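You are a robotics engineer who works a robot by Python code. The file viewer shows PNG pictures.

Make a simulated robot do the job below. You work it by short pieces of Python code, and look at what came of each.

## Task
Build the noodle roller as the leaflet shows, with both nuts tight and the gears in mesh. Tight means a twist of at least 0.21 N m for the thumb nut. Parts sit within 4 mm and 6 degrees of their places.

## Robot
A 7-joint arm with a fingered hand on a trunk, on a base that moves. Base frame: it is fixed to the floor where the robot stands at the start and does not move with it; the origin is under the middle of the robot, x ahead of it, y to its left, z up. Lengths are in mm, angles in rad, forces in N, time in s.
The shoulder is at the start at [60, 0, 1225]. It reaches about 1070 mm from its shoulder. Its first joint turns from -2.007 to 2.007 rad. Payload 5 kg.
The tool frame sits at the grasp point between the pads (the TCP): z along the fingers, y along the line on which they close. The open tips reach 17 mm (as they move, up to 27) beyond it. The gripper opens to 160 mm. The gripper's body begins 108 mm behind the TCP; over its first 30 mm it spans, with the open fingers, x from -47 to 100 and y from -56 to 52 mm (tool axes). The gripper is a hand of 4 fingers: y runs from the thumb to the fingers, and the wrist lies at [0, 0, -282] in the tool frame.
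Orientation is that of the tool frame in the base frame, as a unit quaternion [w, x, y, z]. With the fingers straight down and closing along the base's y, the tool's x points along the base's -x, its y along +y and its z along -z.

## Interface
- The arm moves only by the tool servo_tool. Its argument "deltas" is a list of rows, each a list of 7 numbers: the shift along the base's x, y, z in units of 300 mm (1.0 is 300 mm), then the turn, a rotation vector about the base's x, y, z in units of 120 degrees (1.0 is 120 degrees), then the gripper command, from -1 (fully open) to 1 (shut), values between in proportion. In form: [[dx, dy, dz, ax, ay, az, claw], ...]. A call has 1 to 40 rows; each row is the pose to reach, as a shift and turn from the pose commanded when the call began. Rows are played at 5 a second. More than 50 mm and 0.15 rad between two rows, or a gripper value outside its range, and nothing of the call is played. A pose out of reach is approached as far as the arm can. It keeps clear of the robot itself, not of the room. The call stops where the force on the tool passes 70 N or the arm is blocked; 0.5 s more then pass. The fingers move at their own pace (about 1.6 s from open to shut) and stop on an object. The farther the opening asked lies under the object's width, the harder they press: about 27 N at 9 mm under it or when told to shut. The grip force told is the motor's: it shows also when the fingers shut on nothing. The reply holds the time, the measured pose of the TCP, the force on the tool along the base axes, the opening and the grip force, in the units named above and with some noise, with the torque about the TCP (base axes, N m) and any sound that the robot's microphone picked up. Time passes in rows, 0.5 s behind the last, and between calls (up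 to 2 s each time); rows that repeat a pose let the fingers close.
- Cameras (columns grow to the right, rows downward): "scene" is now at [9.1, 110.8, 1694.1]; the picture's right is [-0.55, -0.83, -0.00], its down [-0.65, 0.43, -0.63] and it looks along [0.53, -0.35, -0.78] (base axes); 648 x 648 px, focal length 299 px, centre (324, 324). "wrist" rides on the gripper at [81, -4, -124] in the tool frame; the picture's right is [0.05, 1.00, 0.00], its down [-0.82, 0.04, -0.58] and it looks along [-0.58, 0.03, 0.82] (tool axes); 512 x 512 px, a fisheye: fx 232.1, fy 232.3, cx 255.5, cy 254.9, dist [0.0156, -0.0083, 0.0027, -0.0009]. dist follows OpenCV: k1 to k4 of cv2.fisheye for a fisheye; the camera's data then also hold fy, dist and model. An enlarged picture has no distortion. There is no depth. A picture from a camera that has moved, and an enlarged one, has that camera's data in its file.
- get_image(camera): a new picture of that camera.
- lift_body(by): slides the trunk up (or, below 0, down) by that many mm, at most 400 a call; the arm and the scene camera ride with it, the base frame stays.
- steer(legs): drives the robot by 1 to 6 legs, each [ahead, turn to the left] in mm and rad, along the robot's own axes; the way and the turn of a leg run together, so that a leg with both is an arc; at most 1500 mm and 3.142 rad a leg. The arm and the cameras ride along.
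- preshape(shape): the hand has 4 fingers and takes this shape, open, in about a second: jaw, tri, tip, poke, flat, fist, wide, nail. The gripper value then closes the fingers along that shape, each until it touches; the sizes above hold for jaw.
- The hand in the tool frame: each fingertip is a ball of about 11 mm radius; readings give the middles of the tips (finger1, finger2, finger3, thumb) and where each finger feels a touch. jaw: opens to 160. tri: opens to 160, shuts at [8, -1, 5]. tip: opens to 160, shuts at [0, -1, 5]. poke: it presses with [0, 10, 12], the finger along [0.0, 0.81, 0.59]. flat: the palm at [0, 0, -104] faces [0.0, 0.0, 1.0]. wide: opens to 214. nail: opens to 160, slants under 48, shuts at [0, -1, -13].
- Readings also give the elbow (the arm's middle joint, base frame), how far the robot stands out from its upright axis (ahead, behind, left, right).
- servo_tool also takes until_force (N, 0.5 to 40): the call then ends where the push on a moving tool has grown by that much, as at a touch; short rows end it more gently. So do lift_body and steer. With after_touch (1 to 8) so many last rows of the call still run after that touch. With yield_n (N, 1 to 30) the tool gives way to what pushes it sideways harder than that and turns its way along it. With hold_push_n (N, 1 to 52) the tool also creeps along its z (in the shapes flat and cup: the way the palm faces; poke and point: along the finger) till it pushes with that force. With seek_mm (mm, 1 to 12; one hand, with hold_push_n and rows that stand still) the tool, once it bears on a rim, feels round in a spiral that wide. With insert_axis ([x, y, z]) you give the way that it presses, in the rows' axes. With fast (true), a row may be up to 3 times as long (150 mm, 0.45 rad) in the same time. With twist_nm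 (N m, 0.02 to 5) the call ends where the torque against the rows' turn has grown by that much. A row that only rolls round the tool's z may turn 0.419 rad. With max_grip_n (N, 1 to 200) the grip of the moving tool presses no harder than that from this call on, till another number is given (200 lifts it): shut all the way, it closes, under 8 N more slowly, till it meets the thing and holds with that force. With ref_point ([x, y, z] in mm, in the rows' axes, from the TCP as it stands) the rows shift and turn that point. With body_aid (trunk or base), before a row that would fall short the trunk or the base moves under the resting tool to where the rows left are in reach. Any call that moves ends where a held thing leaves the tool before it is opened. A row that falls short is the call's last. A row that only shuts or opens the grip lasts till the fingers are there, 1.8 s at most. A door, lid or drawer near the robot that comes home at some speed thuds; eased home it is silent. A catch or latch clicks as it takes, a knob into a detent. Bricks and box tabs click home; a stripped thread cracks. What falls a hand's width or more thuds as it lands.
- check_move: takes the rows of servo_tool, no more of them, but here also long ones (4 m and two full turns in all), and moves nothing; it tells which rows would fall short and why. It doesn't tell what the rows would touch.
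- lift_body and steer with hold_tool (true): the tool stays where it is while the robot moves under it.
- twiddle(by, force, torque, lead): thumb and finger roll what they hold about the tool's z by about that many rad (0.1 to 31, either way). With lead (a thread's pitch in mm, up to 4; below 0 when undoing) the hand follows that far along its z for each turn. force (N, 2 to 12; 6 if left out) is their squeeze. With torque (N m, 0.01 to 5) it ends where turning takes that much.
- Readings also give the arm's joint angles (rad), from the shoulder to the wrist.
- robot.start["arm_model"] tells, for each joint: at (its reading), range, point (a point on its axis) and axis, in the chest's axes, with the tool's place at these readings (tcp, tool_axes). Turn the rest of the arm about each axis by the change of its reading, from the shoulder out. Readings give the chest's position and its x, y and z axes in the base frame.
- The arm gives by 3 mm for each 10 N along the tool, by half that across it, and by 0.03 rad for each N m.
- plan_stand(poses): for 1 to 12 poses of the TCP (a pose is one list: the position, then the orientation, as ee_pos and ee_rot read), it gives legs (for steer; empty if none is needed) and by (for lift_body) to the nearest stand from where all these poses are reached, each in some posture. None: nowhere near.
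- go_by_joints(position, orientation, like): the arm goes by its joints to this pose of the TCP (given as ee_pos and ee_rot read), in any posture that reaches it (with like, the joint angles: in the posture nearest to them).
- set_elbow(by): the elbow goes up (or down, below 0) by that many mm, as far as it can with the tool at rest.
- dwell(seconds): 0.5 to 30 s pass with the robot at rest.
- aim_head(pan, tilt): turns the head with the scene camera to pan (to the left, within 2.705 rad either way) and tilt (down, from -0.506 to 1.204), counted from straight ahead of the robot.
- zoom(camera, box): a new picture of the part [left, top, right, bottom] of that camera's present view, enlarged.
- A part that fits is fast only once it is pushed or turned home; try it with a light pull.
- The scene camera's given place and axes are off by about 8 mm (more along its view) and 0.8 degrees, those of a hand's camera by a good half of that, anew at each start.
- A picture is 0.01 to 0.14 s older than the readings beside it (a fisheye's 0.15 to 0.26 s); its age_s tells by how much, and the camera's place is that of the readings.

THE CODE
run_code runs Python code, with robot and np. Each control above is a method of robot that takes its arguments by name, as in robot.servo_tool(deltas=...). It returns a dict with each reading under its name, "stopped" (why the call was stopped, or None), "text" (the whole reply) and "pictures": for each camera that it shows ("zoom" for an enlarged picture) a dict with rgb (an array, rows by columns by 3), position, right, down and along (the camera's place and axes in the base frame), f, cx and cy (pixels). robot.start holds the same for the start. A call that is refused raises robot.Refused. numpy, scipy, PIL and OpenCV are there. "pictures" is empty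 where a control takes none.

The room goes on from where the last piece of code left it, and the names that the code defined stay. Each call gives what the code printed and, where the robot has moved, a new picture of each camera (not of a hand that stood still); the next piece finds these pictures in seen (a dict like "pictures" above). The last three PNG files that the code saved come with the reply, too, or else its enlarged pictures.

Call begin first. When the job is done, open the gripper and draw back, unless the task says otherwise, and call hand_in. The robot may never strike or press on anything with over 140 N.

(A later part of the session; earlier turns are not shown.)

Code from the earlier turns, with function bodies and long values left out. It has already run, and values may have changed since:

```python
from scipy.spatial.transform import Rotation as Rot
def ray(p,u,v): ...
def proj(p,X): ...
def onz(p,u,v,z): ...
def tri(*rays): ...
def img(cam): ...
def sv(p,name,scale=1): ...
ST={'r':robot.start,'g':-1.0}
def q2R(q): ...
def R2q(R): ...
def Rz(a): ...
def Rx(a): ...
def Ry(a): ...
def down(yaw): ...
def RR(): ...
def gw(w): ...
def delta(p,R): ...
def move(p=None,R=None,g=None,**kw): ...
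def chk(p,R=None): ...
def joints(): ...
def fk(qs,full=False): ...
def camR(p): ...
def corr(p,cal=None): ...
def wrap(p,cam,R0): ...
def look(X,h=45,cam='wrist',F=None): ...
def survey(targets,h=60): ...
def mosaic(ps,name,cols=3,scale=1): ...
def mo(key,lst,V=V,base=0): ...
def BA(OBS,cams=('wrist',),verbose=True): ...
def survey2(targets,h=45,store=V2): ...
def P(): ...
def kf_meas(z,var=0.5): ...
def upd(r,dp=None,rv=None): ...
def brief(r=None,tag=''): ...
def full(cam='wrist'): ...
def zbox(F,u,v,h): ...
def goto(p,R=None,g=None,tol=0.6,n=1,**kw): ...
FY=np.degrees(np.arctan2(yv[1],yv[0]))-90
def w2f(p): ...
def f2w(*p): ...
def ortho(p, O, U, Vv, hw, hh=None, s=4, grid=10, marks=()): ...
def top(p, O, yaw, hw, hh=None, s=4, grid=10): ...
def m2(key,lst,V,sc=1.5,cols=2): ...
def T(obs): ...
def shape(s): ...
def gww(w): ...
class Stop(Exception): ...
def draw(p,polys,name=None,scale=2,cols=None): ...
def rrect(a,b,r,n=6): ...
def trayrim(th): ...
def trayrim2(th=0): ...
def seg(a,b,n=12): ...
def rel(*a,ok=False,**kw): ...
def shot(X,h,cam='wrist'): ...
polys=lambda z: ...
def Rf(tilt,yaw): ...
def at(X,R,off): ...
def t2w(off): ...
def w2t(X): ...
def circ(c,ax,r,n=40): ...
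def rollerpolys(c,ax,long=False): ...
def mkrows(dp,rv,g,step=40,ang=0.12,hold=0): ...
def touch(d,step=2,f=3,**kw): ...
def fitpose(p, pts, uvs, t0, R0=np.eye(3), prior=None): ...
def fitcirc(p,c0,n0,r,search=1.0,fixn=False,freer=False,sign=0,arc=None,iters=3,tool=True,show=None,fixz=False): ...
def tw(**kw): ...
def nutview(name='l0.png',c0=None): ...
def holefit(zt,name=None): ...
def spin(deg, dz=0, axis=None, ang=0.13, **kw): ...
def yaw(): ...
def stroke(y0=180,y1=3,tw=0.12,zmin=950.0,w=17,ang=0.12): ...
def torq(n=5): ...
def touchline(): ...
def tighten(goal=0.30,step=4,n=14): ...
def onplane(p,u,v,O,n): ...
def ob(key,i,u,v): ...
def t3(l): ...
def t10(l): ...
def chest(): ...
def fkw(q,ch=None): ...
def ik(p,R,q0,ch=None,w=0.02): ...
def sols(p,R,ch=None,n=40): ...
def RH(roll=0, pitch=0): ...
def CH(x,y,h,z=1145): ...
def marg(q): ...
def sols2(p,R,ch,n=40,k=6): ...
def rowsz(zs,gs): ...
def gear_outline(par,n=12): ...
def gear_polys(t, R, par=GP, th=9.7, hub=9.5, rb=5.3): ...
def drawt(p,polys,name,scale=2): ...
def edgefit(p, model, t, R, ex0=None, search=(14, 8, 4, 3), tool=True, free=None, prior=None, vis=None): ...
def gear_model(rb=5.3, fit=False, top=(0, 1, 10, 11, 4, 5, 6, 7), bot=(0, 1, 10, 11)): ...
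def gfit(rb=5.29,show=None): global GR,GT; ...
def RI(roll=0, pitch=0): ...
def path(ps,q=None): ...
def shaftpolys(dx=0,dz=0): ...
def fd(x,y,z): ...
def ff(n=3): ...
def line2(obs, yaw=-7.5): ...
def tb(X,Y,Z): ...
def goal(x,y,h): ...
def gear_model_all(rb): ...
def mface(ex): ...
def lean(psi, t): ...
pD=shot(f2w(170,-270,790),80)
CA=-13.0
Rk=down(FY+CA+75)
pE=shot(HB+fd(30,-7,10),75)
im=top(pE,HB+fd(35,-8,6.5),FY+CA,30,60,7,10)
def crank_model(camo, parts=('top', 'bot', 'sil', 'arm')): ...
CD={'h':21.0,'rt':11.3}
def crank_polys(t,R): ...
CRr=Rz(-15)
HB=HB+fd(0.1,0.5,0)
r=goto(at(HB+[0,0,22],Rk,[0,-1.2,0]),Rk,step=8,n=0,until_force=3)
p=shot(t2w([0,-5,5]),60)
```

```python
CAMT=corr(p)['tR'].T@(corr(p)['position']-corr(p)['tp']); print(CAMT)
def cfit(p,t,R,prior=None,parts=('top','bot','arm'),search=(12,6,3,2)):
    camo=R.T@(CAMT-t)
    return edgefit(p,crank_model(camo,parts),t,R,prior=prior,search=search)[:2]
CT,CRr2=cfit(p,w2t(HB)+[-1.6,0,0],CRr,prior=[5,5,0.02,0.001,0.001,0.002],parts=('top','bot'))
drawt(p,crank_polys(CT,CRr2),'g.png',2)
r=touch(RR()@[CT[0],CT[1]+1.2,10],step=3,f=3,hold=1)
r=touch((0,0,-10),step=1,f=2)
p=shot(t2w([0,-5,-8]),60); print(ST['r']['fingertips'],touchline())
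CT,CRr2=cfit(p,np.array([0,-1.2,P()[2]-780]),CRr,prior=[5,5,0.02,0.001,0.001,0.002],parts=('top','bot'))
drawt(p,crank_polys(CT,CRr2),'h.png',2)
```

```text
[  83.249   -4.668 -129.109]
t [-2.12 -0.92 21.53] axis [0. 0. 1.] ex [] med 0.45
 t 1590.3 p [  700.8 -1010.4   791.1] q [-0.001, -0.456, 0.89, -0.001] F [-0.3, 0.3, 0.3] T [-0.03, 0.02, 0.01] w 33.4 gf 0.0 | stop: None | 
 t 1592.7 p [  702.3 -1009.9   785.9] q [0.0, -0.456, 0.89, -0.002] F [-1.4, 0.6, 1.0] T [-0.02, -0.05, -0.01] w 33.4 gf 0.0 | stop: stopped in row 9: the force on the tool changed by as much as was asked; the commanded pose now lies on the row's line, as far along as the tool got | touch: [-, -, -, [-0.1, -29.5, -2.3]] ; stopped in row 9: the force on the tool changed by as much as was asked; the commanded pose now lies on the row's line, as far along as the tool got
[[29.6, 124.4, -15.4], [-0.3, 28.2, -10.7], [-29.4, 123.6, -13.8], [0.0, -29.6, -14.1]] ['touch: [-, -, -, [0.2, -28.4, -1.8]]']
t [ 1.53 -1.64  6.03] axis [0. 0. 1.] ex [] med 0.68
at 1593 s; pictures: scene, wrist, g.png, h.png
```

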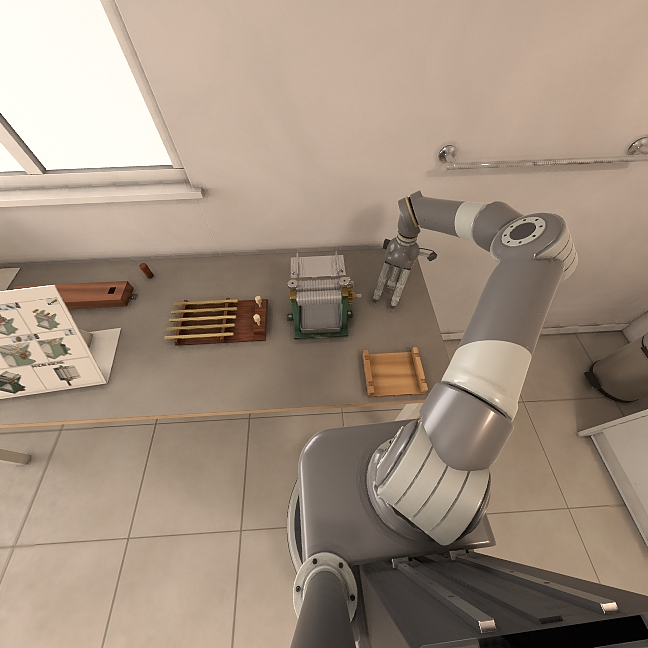

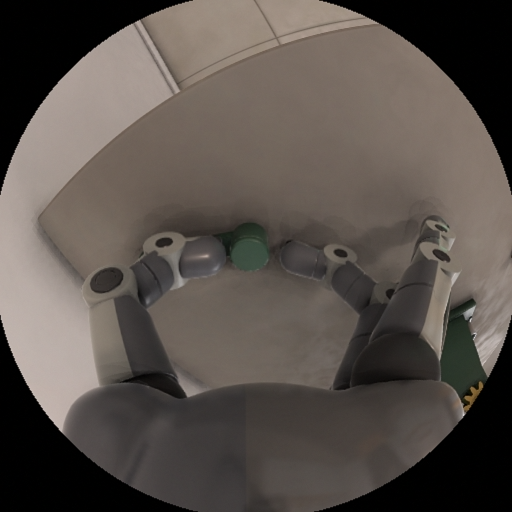

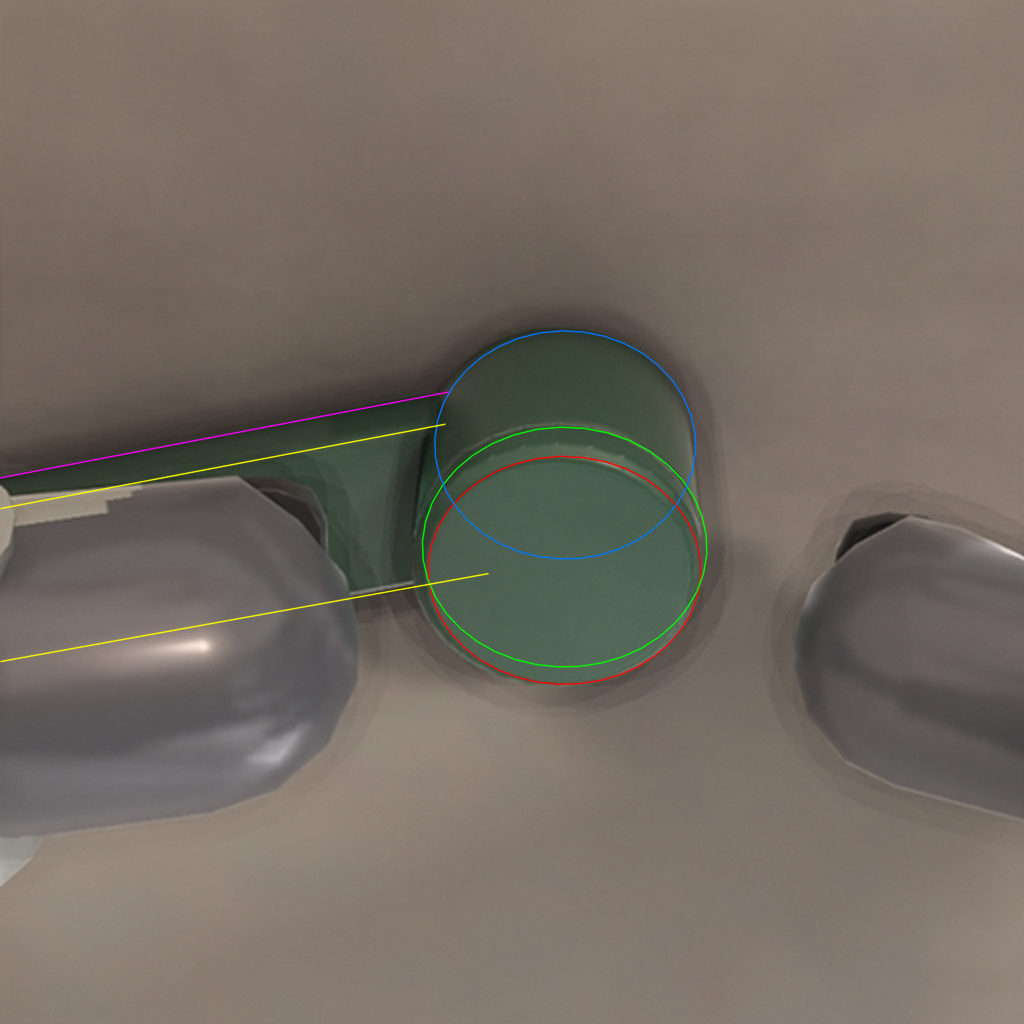

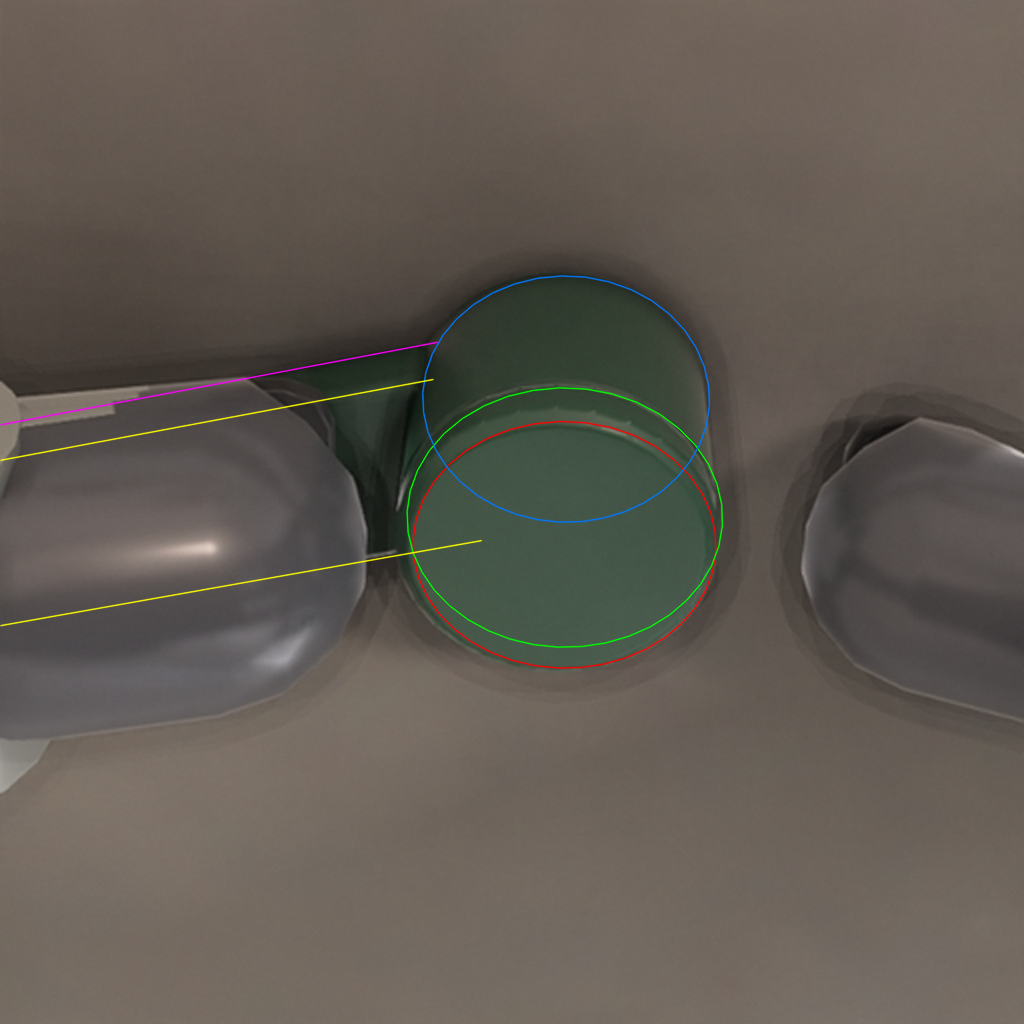

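```python
r=rel(RR()@[1.3,-1.0,-0.5],step=2,hold=1)
p=shot(t2w([0,-5,-8]),60); sv(p,'a.png',1.5)
zs=[-0.5,-0.9,-1.2,-1.4,-1.5,-1.0,1,5,10,15,20,20,20]
gs=[gw(27),gw(21)]+[gw(10)]*11
r=robot.servo_tool(deltas=rowsz(zs,gs),max_grip_n=12); upd(r,np.array([0,0,20.]),np.zeros(3)); ST['g']=gw(10); brief(r); print(r['fingertips'])
p=shot(t2w([0,-5,-8]),60); sv(p,'b.png',1.5); print(torq(4),touchline())
S=full('scene'); z=look(t2w([0,-20,0]),25,'scene',S); sv(z,'z.png',1.3)
```

```text
t 1594.0 p [  701.7 -1012.1   786.6] q [0.0, -0.456, 0.89, -0.002] F [-0.8, -0.1, 1.1] T [-0.03, -0.06, -0.01] w 33.6 gf 0.1 | stop: None | touch: [-, -, -, [-0.1, -29.9, -1.2]]
 t 1597.8 p [  701.2 -1012.2   805.9] q [-0.001, -0.456, 0.89, -0.001] F [0.1, 1.1, -1.3] T [-0.01, 0.01, -0.01] w 19.6 gf 12.5 | stop: None | mean force: [-0.27, 0.17, -0.86] ; touch: [-, [0.7, 11.6, -13.5], -, [-0.4, -12.4, -12.5]]
[[29.6, 95.1, 3.8], [-0.6, 19.0, -13.1], [-29.8, 95.7, 5.4], [-0.4, -23.3, -13.8]]
(array([ 0.025,  0.033, -0.018]), array([ 0.225,  0.   , -1.1  ])) ['touch: [-, [1.0, 10.6, -12.8], -, [-0.1, -12.3, -12.8]]']
at 1600 s; pictures: scene, wrist, a.png, b.png, z.png
```

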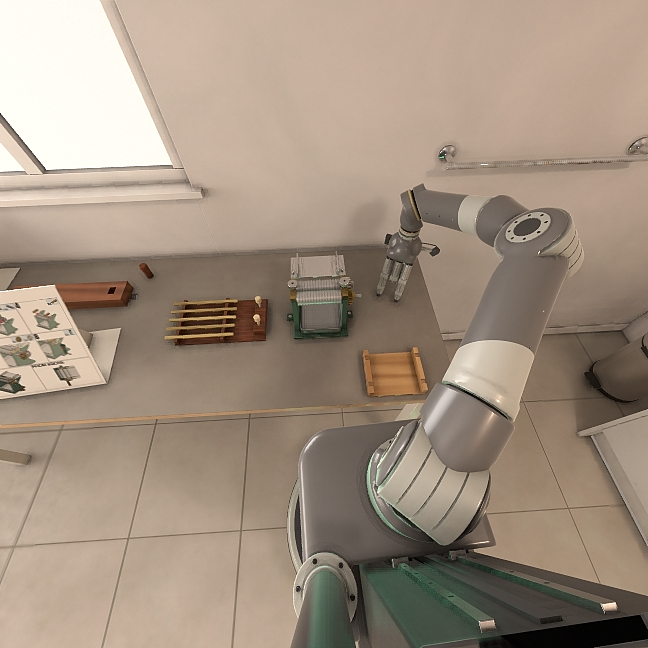

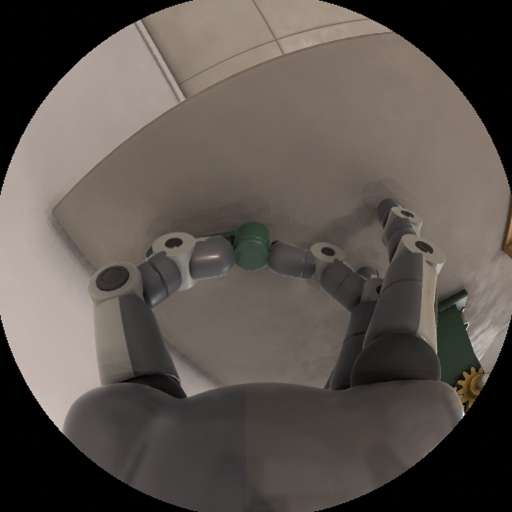

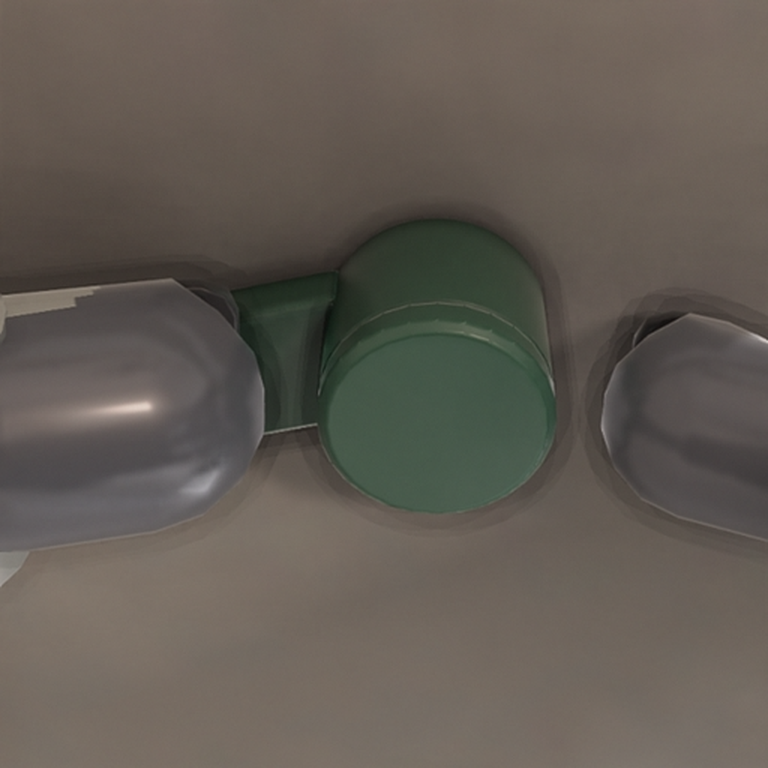

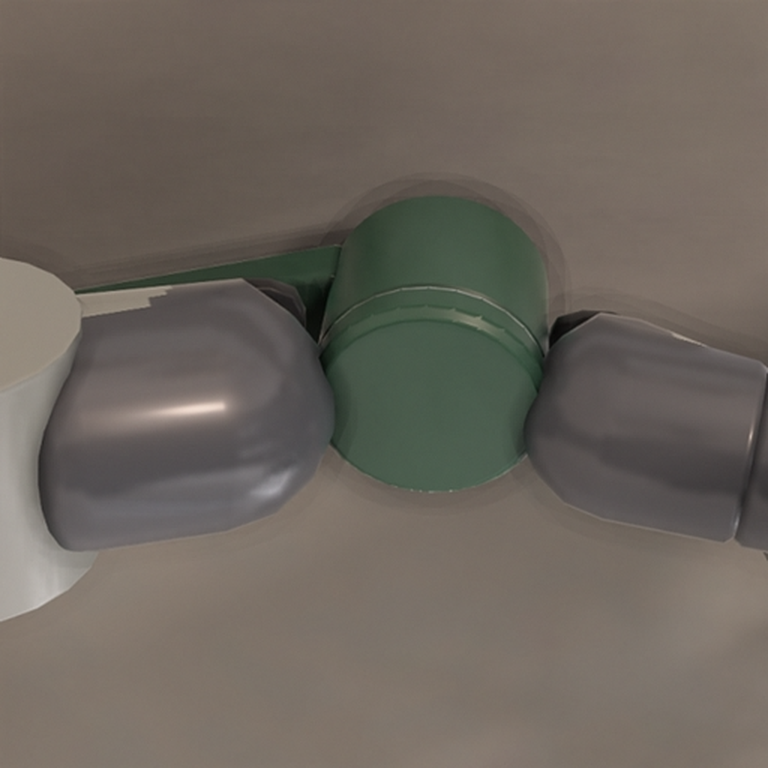

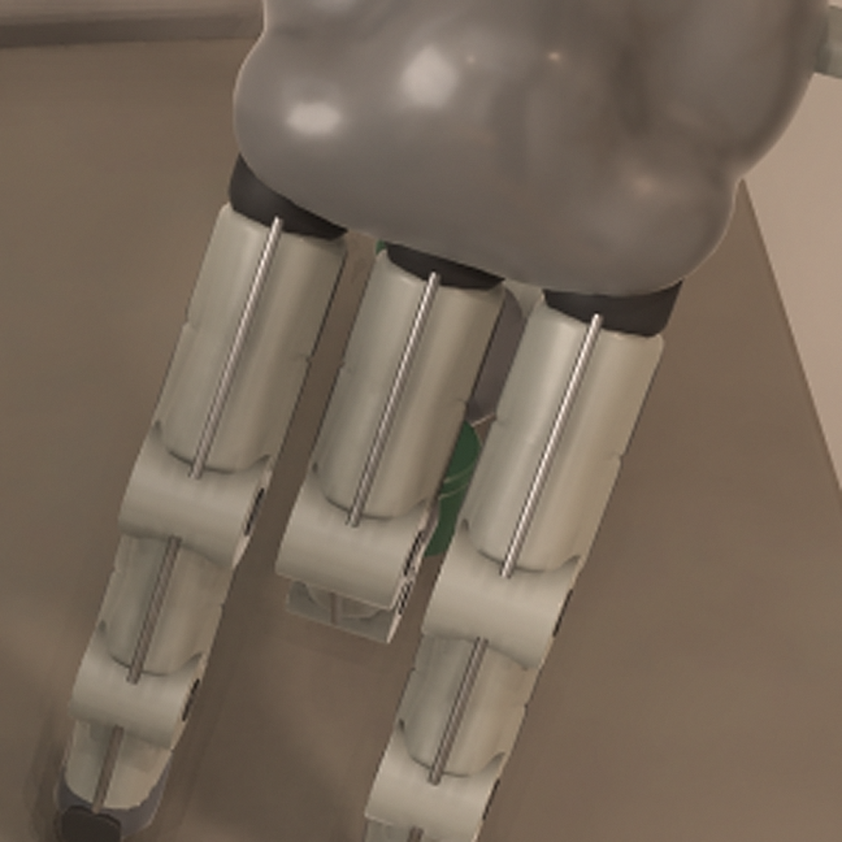

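```python
def crank_model(camo,parts=('top','bot','sil','arm'),fit=False):
    def m(ex):
        h,zb,za=(ex if fit else (CD['h2'],CD['zb'],CD['za']))
        X=[];Tn=[]; ph=np.arctan2(camo[1],camo[0]); al=np.arccos(12/np.hypot(*camo[:2]))
        if 'top' in parts:
            for a in ph+np.radians(np.arange(132,229,4.)):
                X.append([12*np.cos(a),12*np.sin(a),-h]);Tn.append([-np.sin(a),np.cos(a),0])
        if 'bot' in parts:
            for a in ph+np.radians(np.arange(-48,73,4.)):
                X.append([12*np.cos(a),12*np.sin(a),-zb]);Tn.append([-np.sin(a),np.cos(a),0])
        if 'sil' in parts:
            for z in np.arange(-2,-8,-1.):
                a=ph+al; X.append([12*np.cos(a),12*np.sin(a),z]);Tn.append([0,0,1])
        if 'arm' in parts:
            for y in np.arange(-12,-CD['armvis'],-1.):
                X.append([8,y,-za]);Tn.append([0,1,0])
        return np.array(X,float),np.array(Tn,float)
    return m
CD.update(h2=20.2,zb=0.8,za=0.8,armvis=65)
# calibrate on the earlier picture of the crank lying flat
pe=corr(pE); t0=pe['tR'].T@(HB+Rk@[-1.6,0,0]-pe['tp']); R0=pe['tR'].T@Rk@CRr
t,R,e=edgefit(pE,crank_model(R0.T@(CAMT-t0),fit=True),t0,R0,ex0=[20.2,0.8,0.8],prior=[5,5,0.05,0.001,0.001,0.02,5,0.05,5],search=(12,6,3,2))
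CD.update(h2=e[0],zb=e[1],za=e[2],armvis=30)
drawt(pE,crank_polys(t,R),'h.png',2)
def cf(show=None,h=55):
    global CT,CRr2
    p=shot(t2w([0,-8,-5]),h)
    CT,CRr2=cfit(p,CT,CRr2,prior=[5,5,5,0.3,0.3,0.1],parts=('top','bot','sil','arm'),search=(10,6,3,2))
    print('rot',np.degrees(Rot.from_matrix(CRr2@CRr.T).as_rotvec()).round(2),'w',ST['r']['grip_width'],ST['r']['gripper_force'],touchline())
    if show: drawt(p,crank_polys(CT,CRr2),show,2)
    return p
CT=np.array([0,-1.2,8.5]);CRr2=CRr.copy(); cf(); cf('g.png');
```

```text
t [ 1.8  -2.24 60.72] axis [ 0.006 -0.004  1.   ] ex [20.62  0.8   6.6 ] med 0.24
t [ 2.72 -0.04  6.46] axis [0.052 0.051 0.997] ex [] med 0.28
rot [-2.87  3.    1.57] w 19.6 12.3 ['touch: [-, [0.5, 11.9, -13.4], -, [0.1, -12.3, -12.7]]']
t [ 2.95 -0.28  6.8 ] axis [0.105 0.016 0.994] ex [] med 0.25
rot [-0.7   6.05  4.2 ] w 19.6 12.0 ['touch: [-, [0.2, 10.9, -13.0], -, [1.2, -13.3, -12.4]]']
at 1601 s; pictures: scene, wrist, h.png, g.png
```

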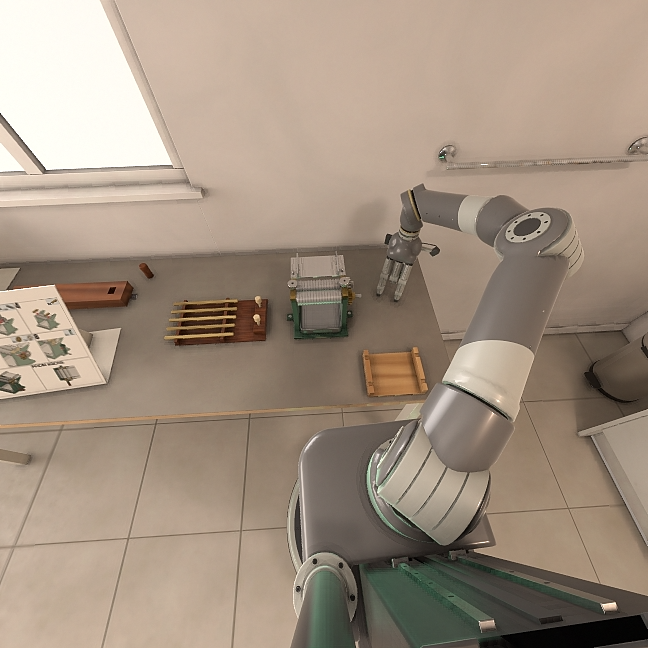

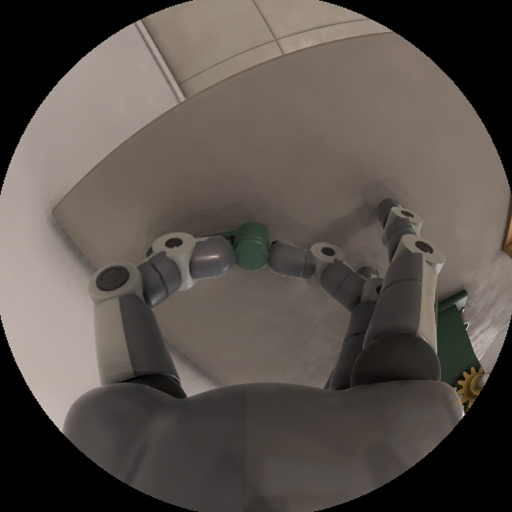

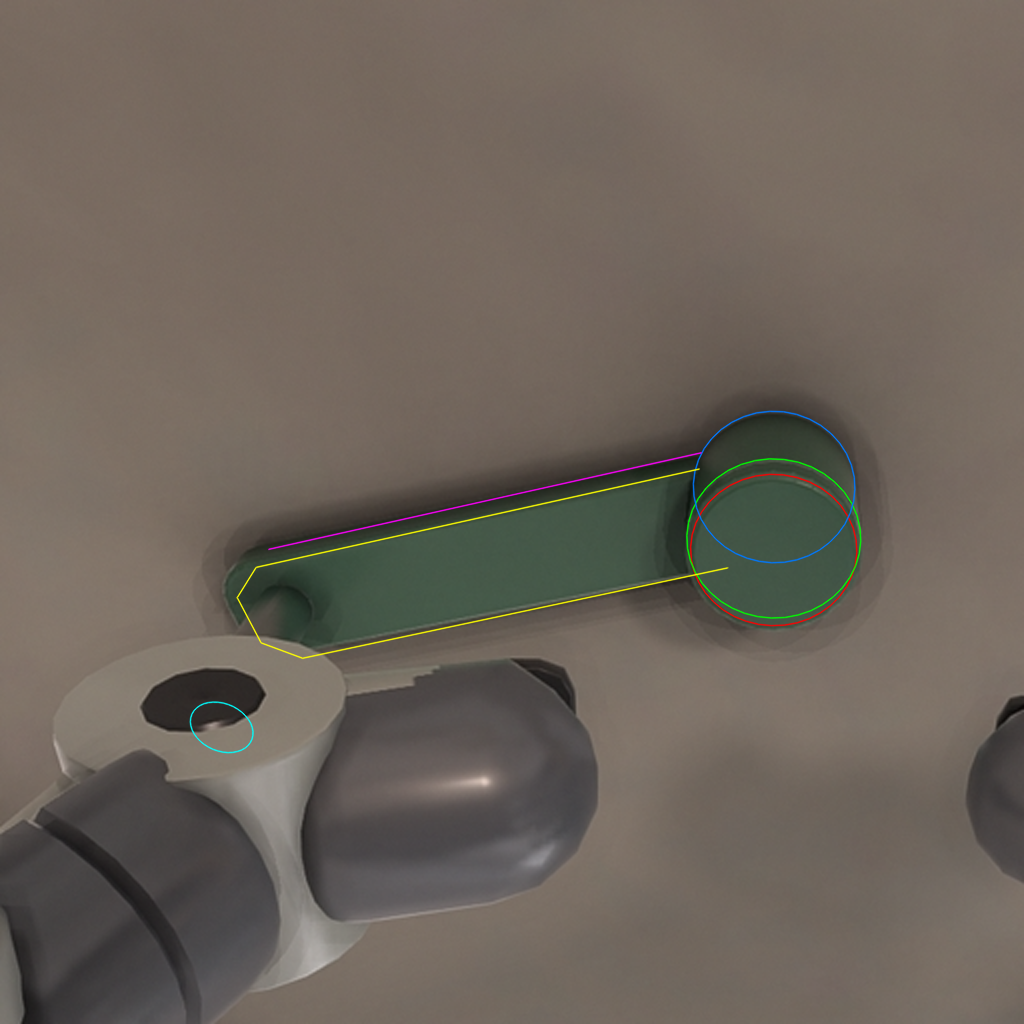

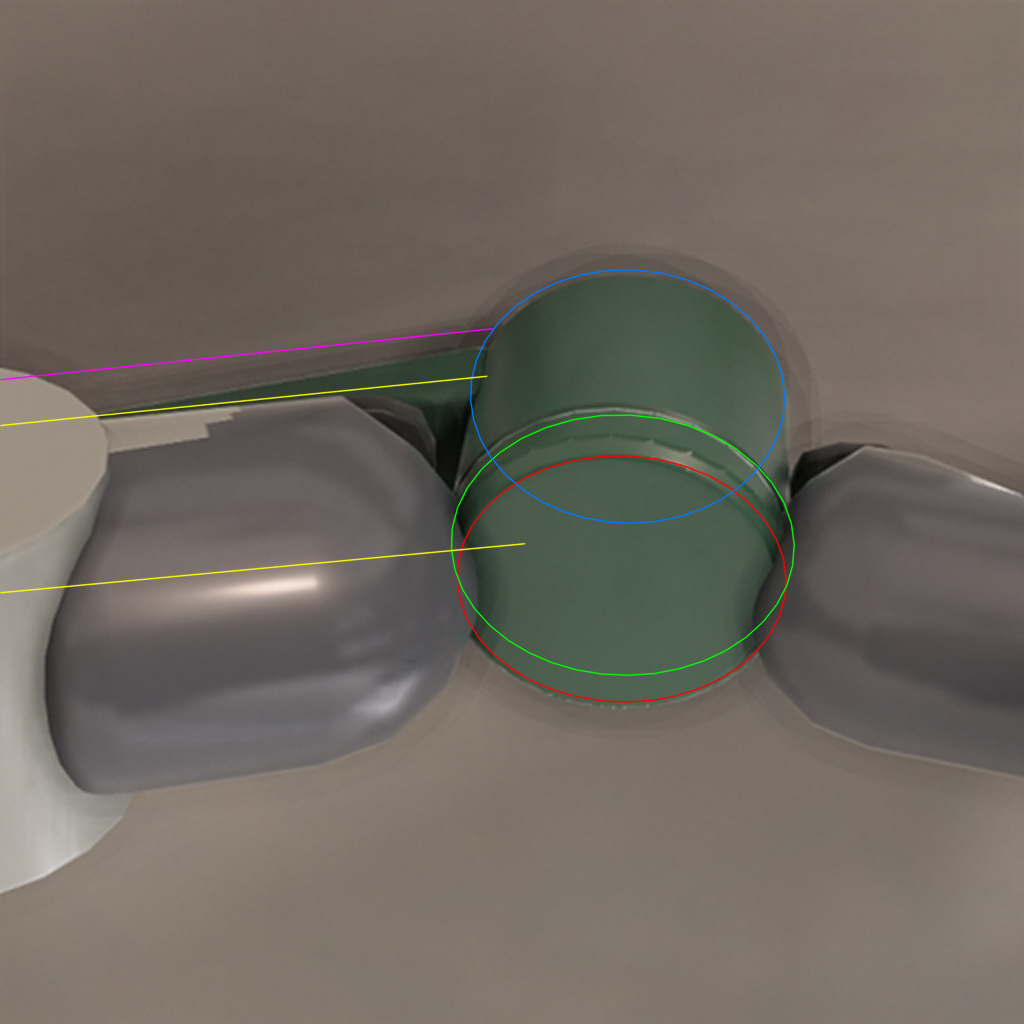

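```python
CD.update(h2=20.4,za=2.4)
CT=np.array([1.5,-0.5,7.5]);CRr2=CRr.copy()
p0=cf()
r=rel((0,0,6),g=gw(5),step=3,hold=4,max_grip_n=15); p1=cf()
rows=[[a*8/300,b*8/300,c*8/300,0,0,0,gw(5)] for a,b,c in [(-1,0,0),(0,0,0),(-1,0,0),(0,0,0),(0,1,0),(0,-1,0),(0,1,0),(0,-1,0),(0,0,1),(0,0,0),(0,0,1),(0,0,0),(0,0,1),(0,0,0),(0,0,0)]]
r=robot.servo_tool(deltas=rows); upd(r); brief(r); p2=cf()
upd(robot.dwell(seconds=8)); p3=cf('g.png')
mosaic([p0,p1,p2,p3],'m.png',2,1.2)
```

```text
t [ 3.01 -0.02  5.58] axis [0.028 0.057 0.998] ex [] med 0.25
rot [-3.28  1.53 -2.47] w 19.6 12.2 ['touch: [-, [0.9, 11.6, -12.7], -, [0.2, -12.6, -12.6]]']
 t 1603.4 p [  701.4 -1012.5   811.5] q [-0.001, -0.456, 0.89, -0.001] F [-0.1, 0.1, -0.9] T [0.01, 0.08, -0.01] w 18.8 gf 15.0 | stop: None | mean force: [0.1, 0.1, -1.04] ; touch: [-, [1.1, 11.6, -11.8], -, [0.9, -12.0, -13.0]]
t [ 3.11 -0.24  5.67] axis [0.047 0.015 0.999] ex [] med 0.23
rot [-0.91  2.68 -1.89] w 18.8 14.7 ['touch: [-, [0.4, 11.0, -11.5], -, [-0.1, -12.2, -12.9]]']
 t 1607.4 p [  702.4 -1012.5   811.3] q [-0.001, -0.456, 0.89, -0.001] F [0.1, -0.3, -1.9] T [0.03, 0.02, 0.01] w 18.8 gf 14.8 | stop: None | touch: [-, [0.9, 11.1, -11.3], -, [-0.1, -12.8, -12.9]]
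t [3.14 0.01 5.32] axis [0.015 0.044 0.999] ex [] med 0.2
rot [-2.53  0.8  -2.24] w 18.8 14.7 ['touch: [-, [0.8, 11.3, -12.1], -, [-0.3, -12.9, -13.7]]']
t [ 3.14 -0.06  5.41] axis [0.02  0.036 0.999] ex [] med 0.26
rot [-2.1   1.11 -2.54] w 18.8 15.2 ['touch: [-, [1.2, 10.8, -11.7], -, [-0.2, -12.7, -12.2]]']
at 1616 s; pictures: scene, wrist, g.png, m.png
```

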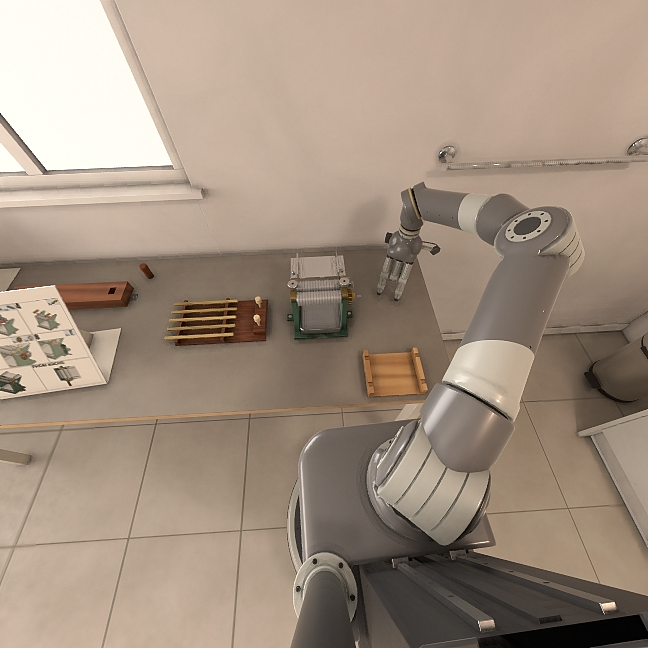

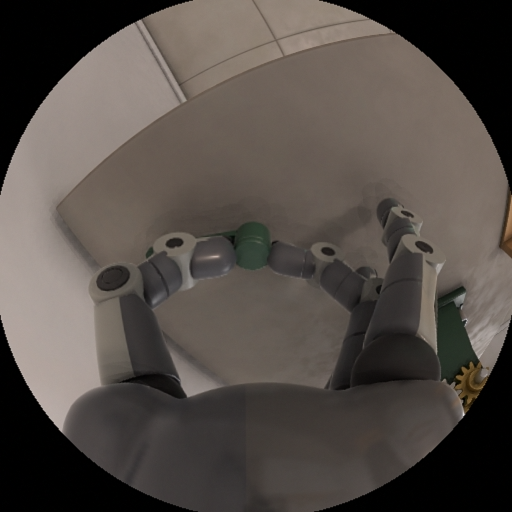

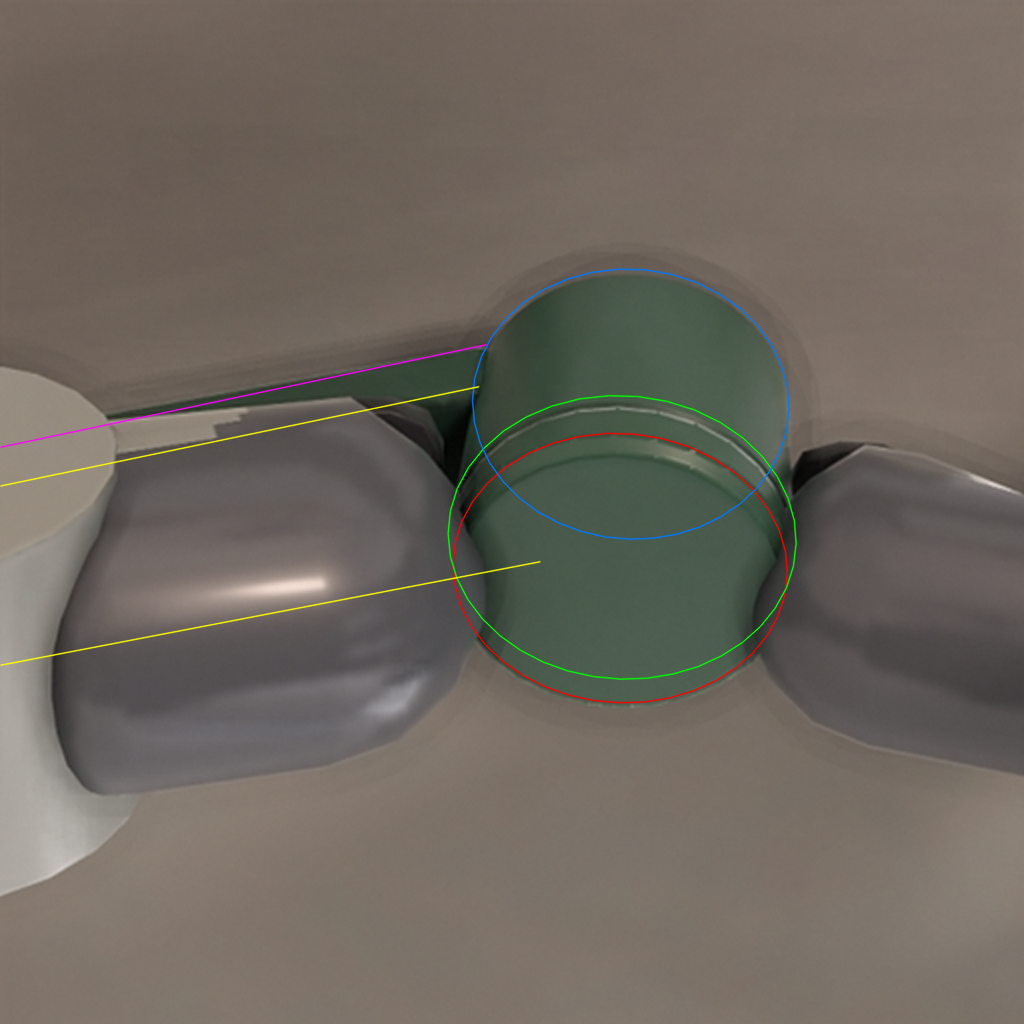

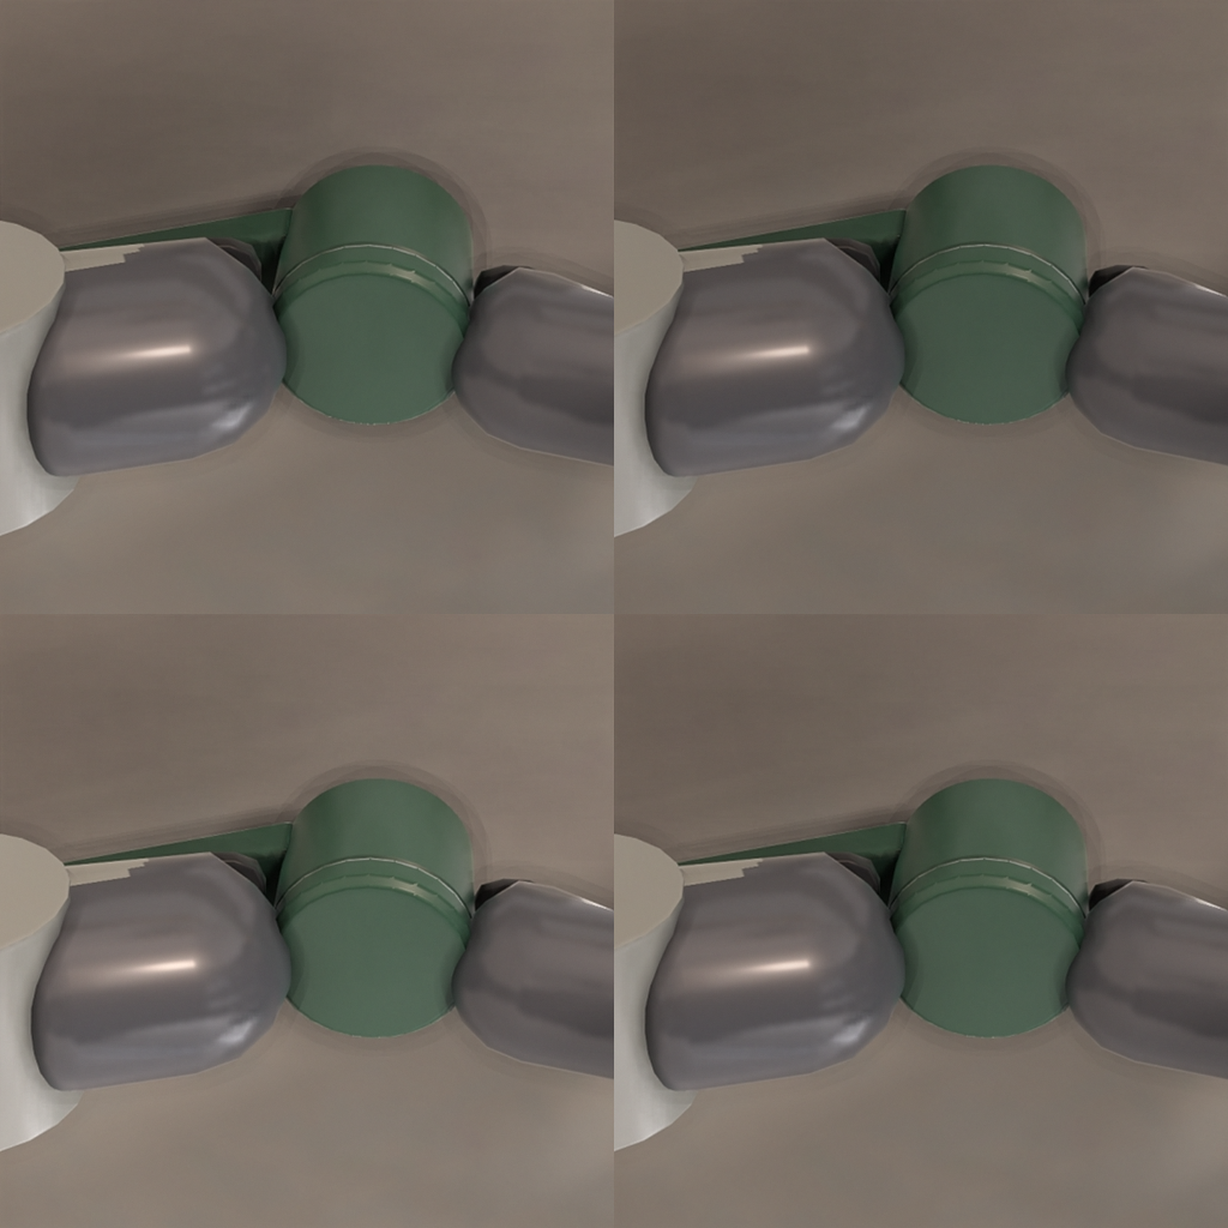

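```python
r=rel((0,0,40),step=15,q=True)
chk(f2w(60,-245,900),down(FY+10))
r=move(f2w(60,-245,900),down(FY+10),step=25,ang=0.1); joints()
r=move(f2w(-5,-215,940),RH(8,45),step=25,ang=0.08); joints(); cf()
chk(f2w(-21,-175,910),RH(15,2))
r=move(f2w(-21,-175,910),RH(15,2),step=25,ang=0.08); joints(); pW=cf('g.png')
S=full('scene'); zS=look(f2w(-21,-140,885),30,'scene',S); sv(zS,'z.png',1.6)
```

```text
chk every row is in reach
fingertips at the last pose, as now bent (base frame): [[593.0, -877.0, 895.0], [627.0, -951.0, 912.0], [653.0, -875.0, 894.0], [629.0, -992.0, 913.0]]
 t 1620.8 p [ 627.3 -971.   898.7] q [-0.001, -0.026, 1.0, 0.001] F [0.4, -0.2, -2.3] T [0.02, 0.03, 0.02] w 18.8 gf 15.2 | stop: None | touch: [-, [0.9, 10.7, -11.8], -, [0.8, -13.3, -13.1]]
J [0.887, 0.922, 0.942, 1.648, -1.182, 1.215, -1.705] elbow [282.4, -1028.8, 1359.3] trunk [-752.0, 238.0] xy [12.0, -779.2, -0.082] out [686.0, 302.0, 345.0, 345.0]
 t 1624.3 p [ 567.5 -931.7  940.2] q [-0.003, 0.127, 0.915, 0.383] F [-0.1, 0.6, -1.8] T [0.0, -0.01, 0.02] w 18.6 gf 14.8 | stop: None | touch: [-, [0.8, 11.6, -10.9], -, [0.0, -13.5, -13.3]]
J [1.316, 1.19, 1.194, 1.662, -0.712, 1.337, -1.92] elbow [170.3, -1137.7, 1275.1] trunk [-752.0, 238.0] xy [12.0, -779.2, -0.082] out [626.0, 302.0, 345.0, 421.0]
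t [3.47 0.17 5.75] axis [0.027 0.061 0.998] ex [] med 0.23
rot [-3.56  1.45 -4.15] w 18.6 14.4 ['touch: [-, [1.1, 11.1, -11.7], -, [1.2, -13.4, -13.1]]']
chk every row is in reach
fingertips at the last pose, as now bent (base frame): [[554.0, -882.0, 1010.0], [561.0, -903.0, 929.0], [611.0, -889.0, 993.0], [550.0, -904.0, 890.0]]
 t 1628.1 p [ 558.3 -891.7  909.5] q [-0.044, 0.139, 0.707, 0.692] F [0.4, 0.6, -0.3] T [-0.05, -0.01, -0.02] w 18.6 gf 15.2 | stop: None | touch: [-, [1.3, 11.4, -12.0], -, [0.8, -13.1, -12.6]]
J [1.351, 1.693, 1.173, 1.464, -0.532, 1.637, -2.213] elbow [157.9, -1155.1, 1081.5] trunk [-752.0, 238.0] xy [12.0, -779.2, -0.082] out [621.0, 302.0, 345.0, 445.0]
t [ 3.11 -0.04  5.78] axis [0.    0.059 0.998] ex [] med 0.21
rot [-3.38 -0.1  -3.53] w 18.6 15.2 ['touch: [-, [1.1, 10.6, -11.2], -, [1.5, -13.2, -13.3]]']
at 1629 s; pictures: scene, wrist, g.png, z.png
```

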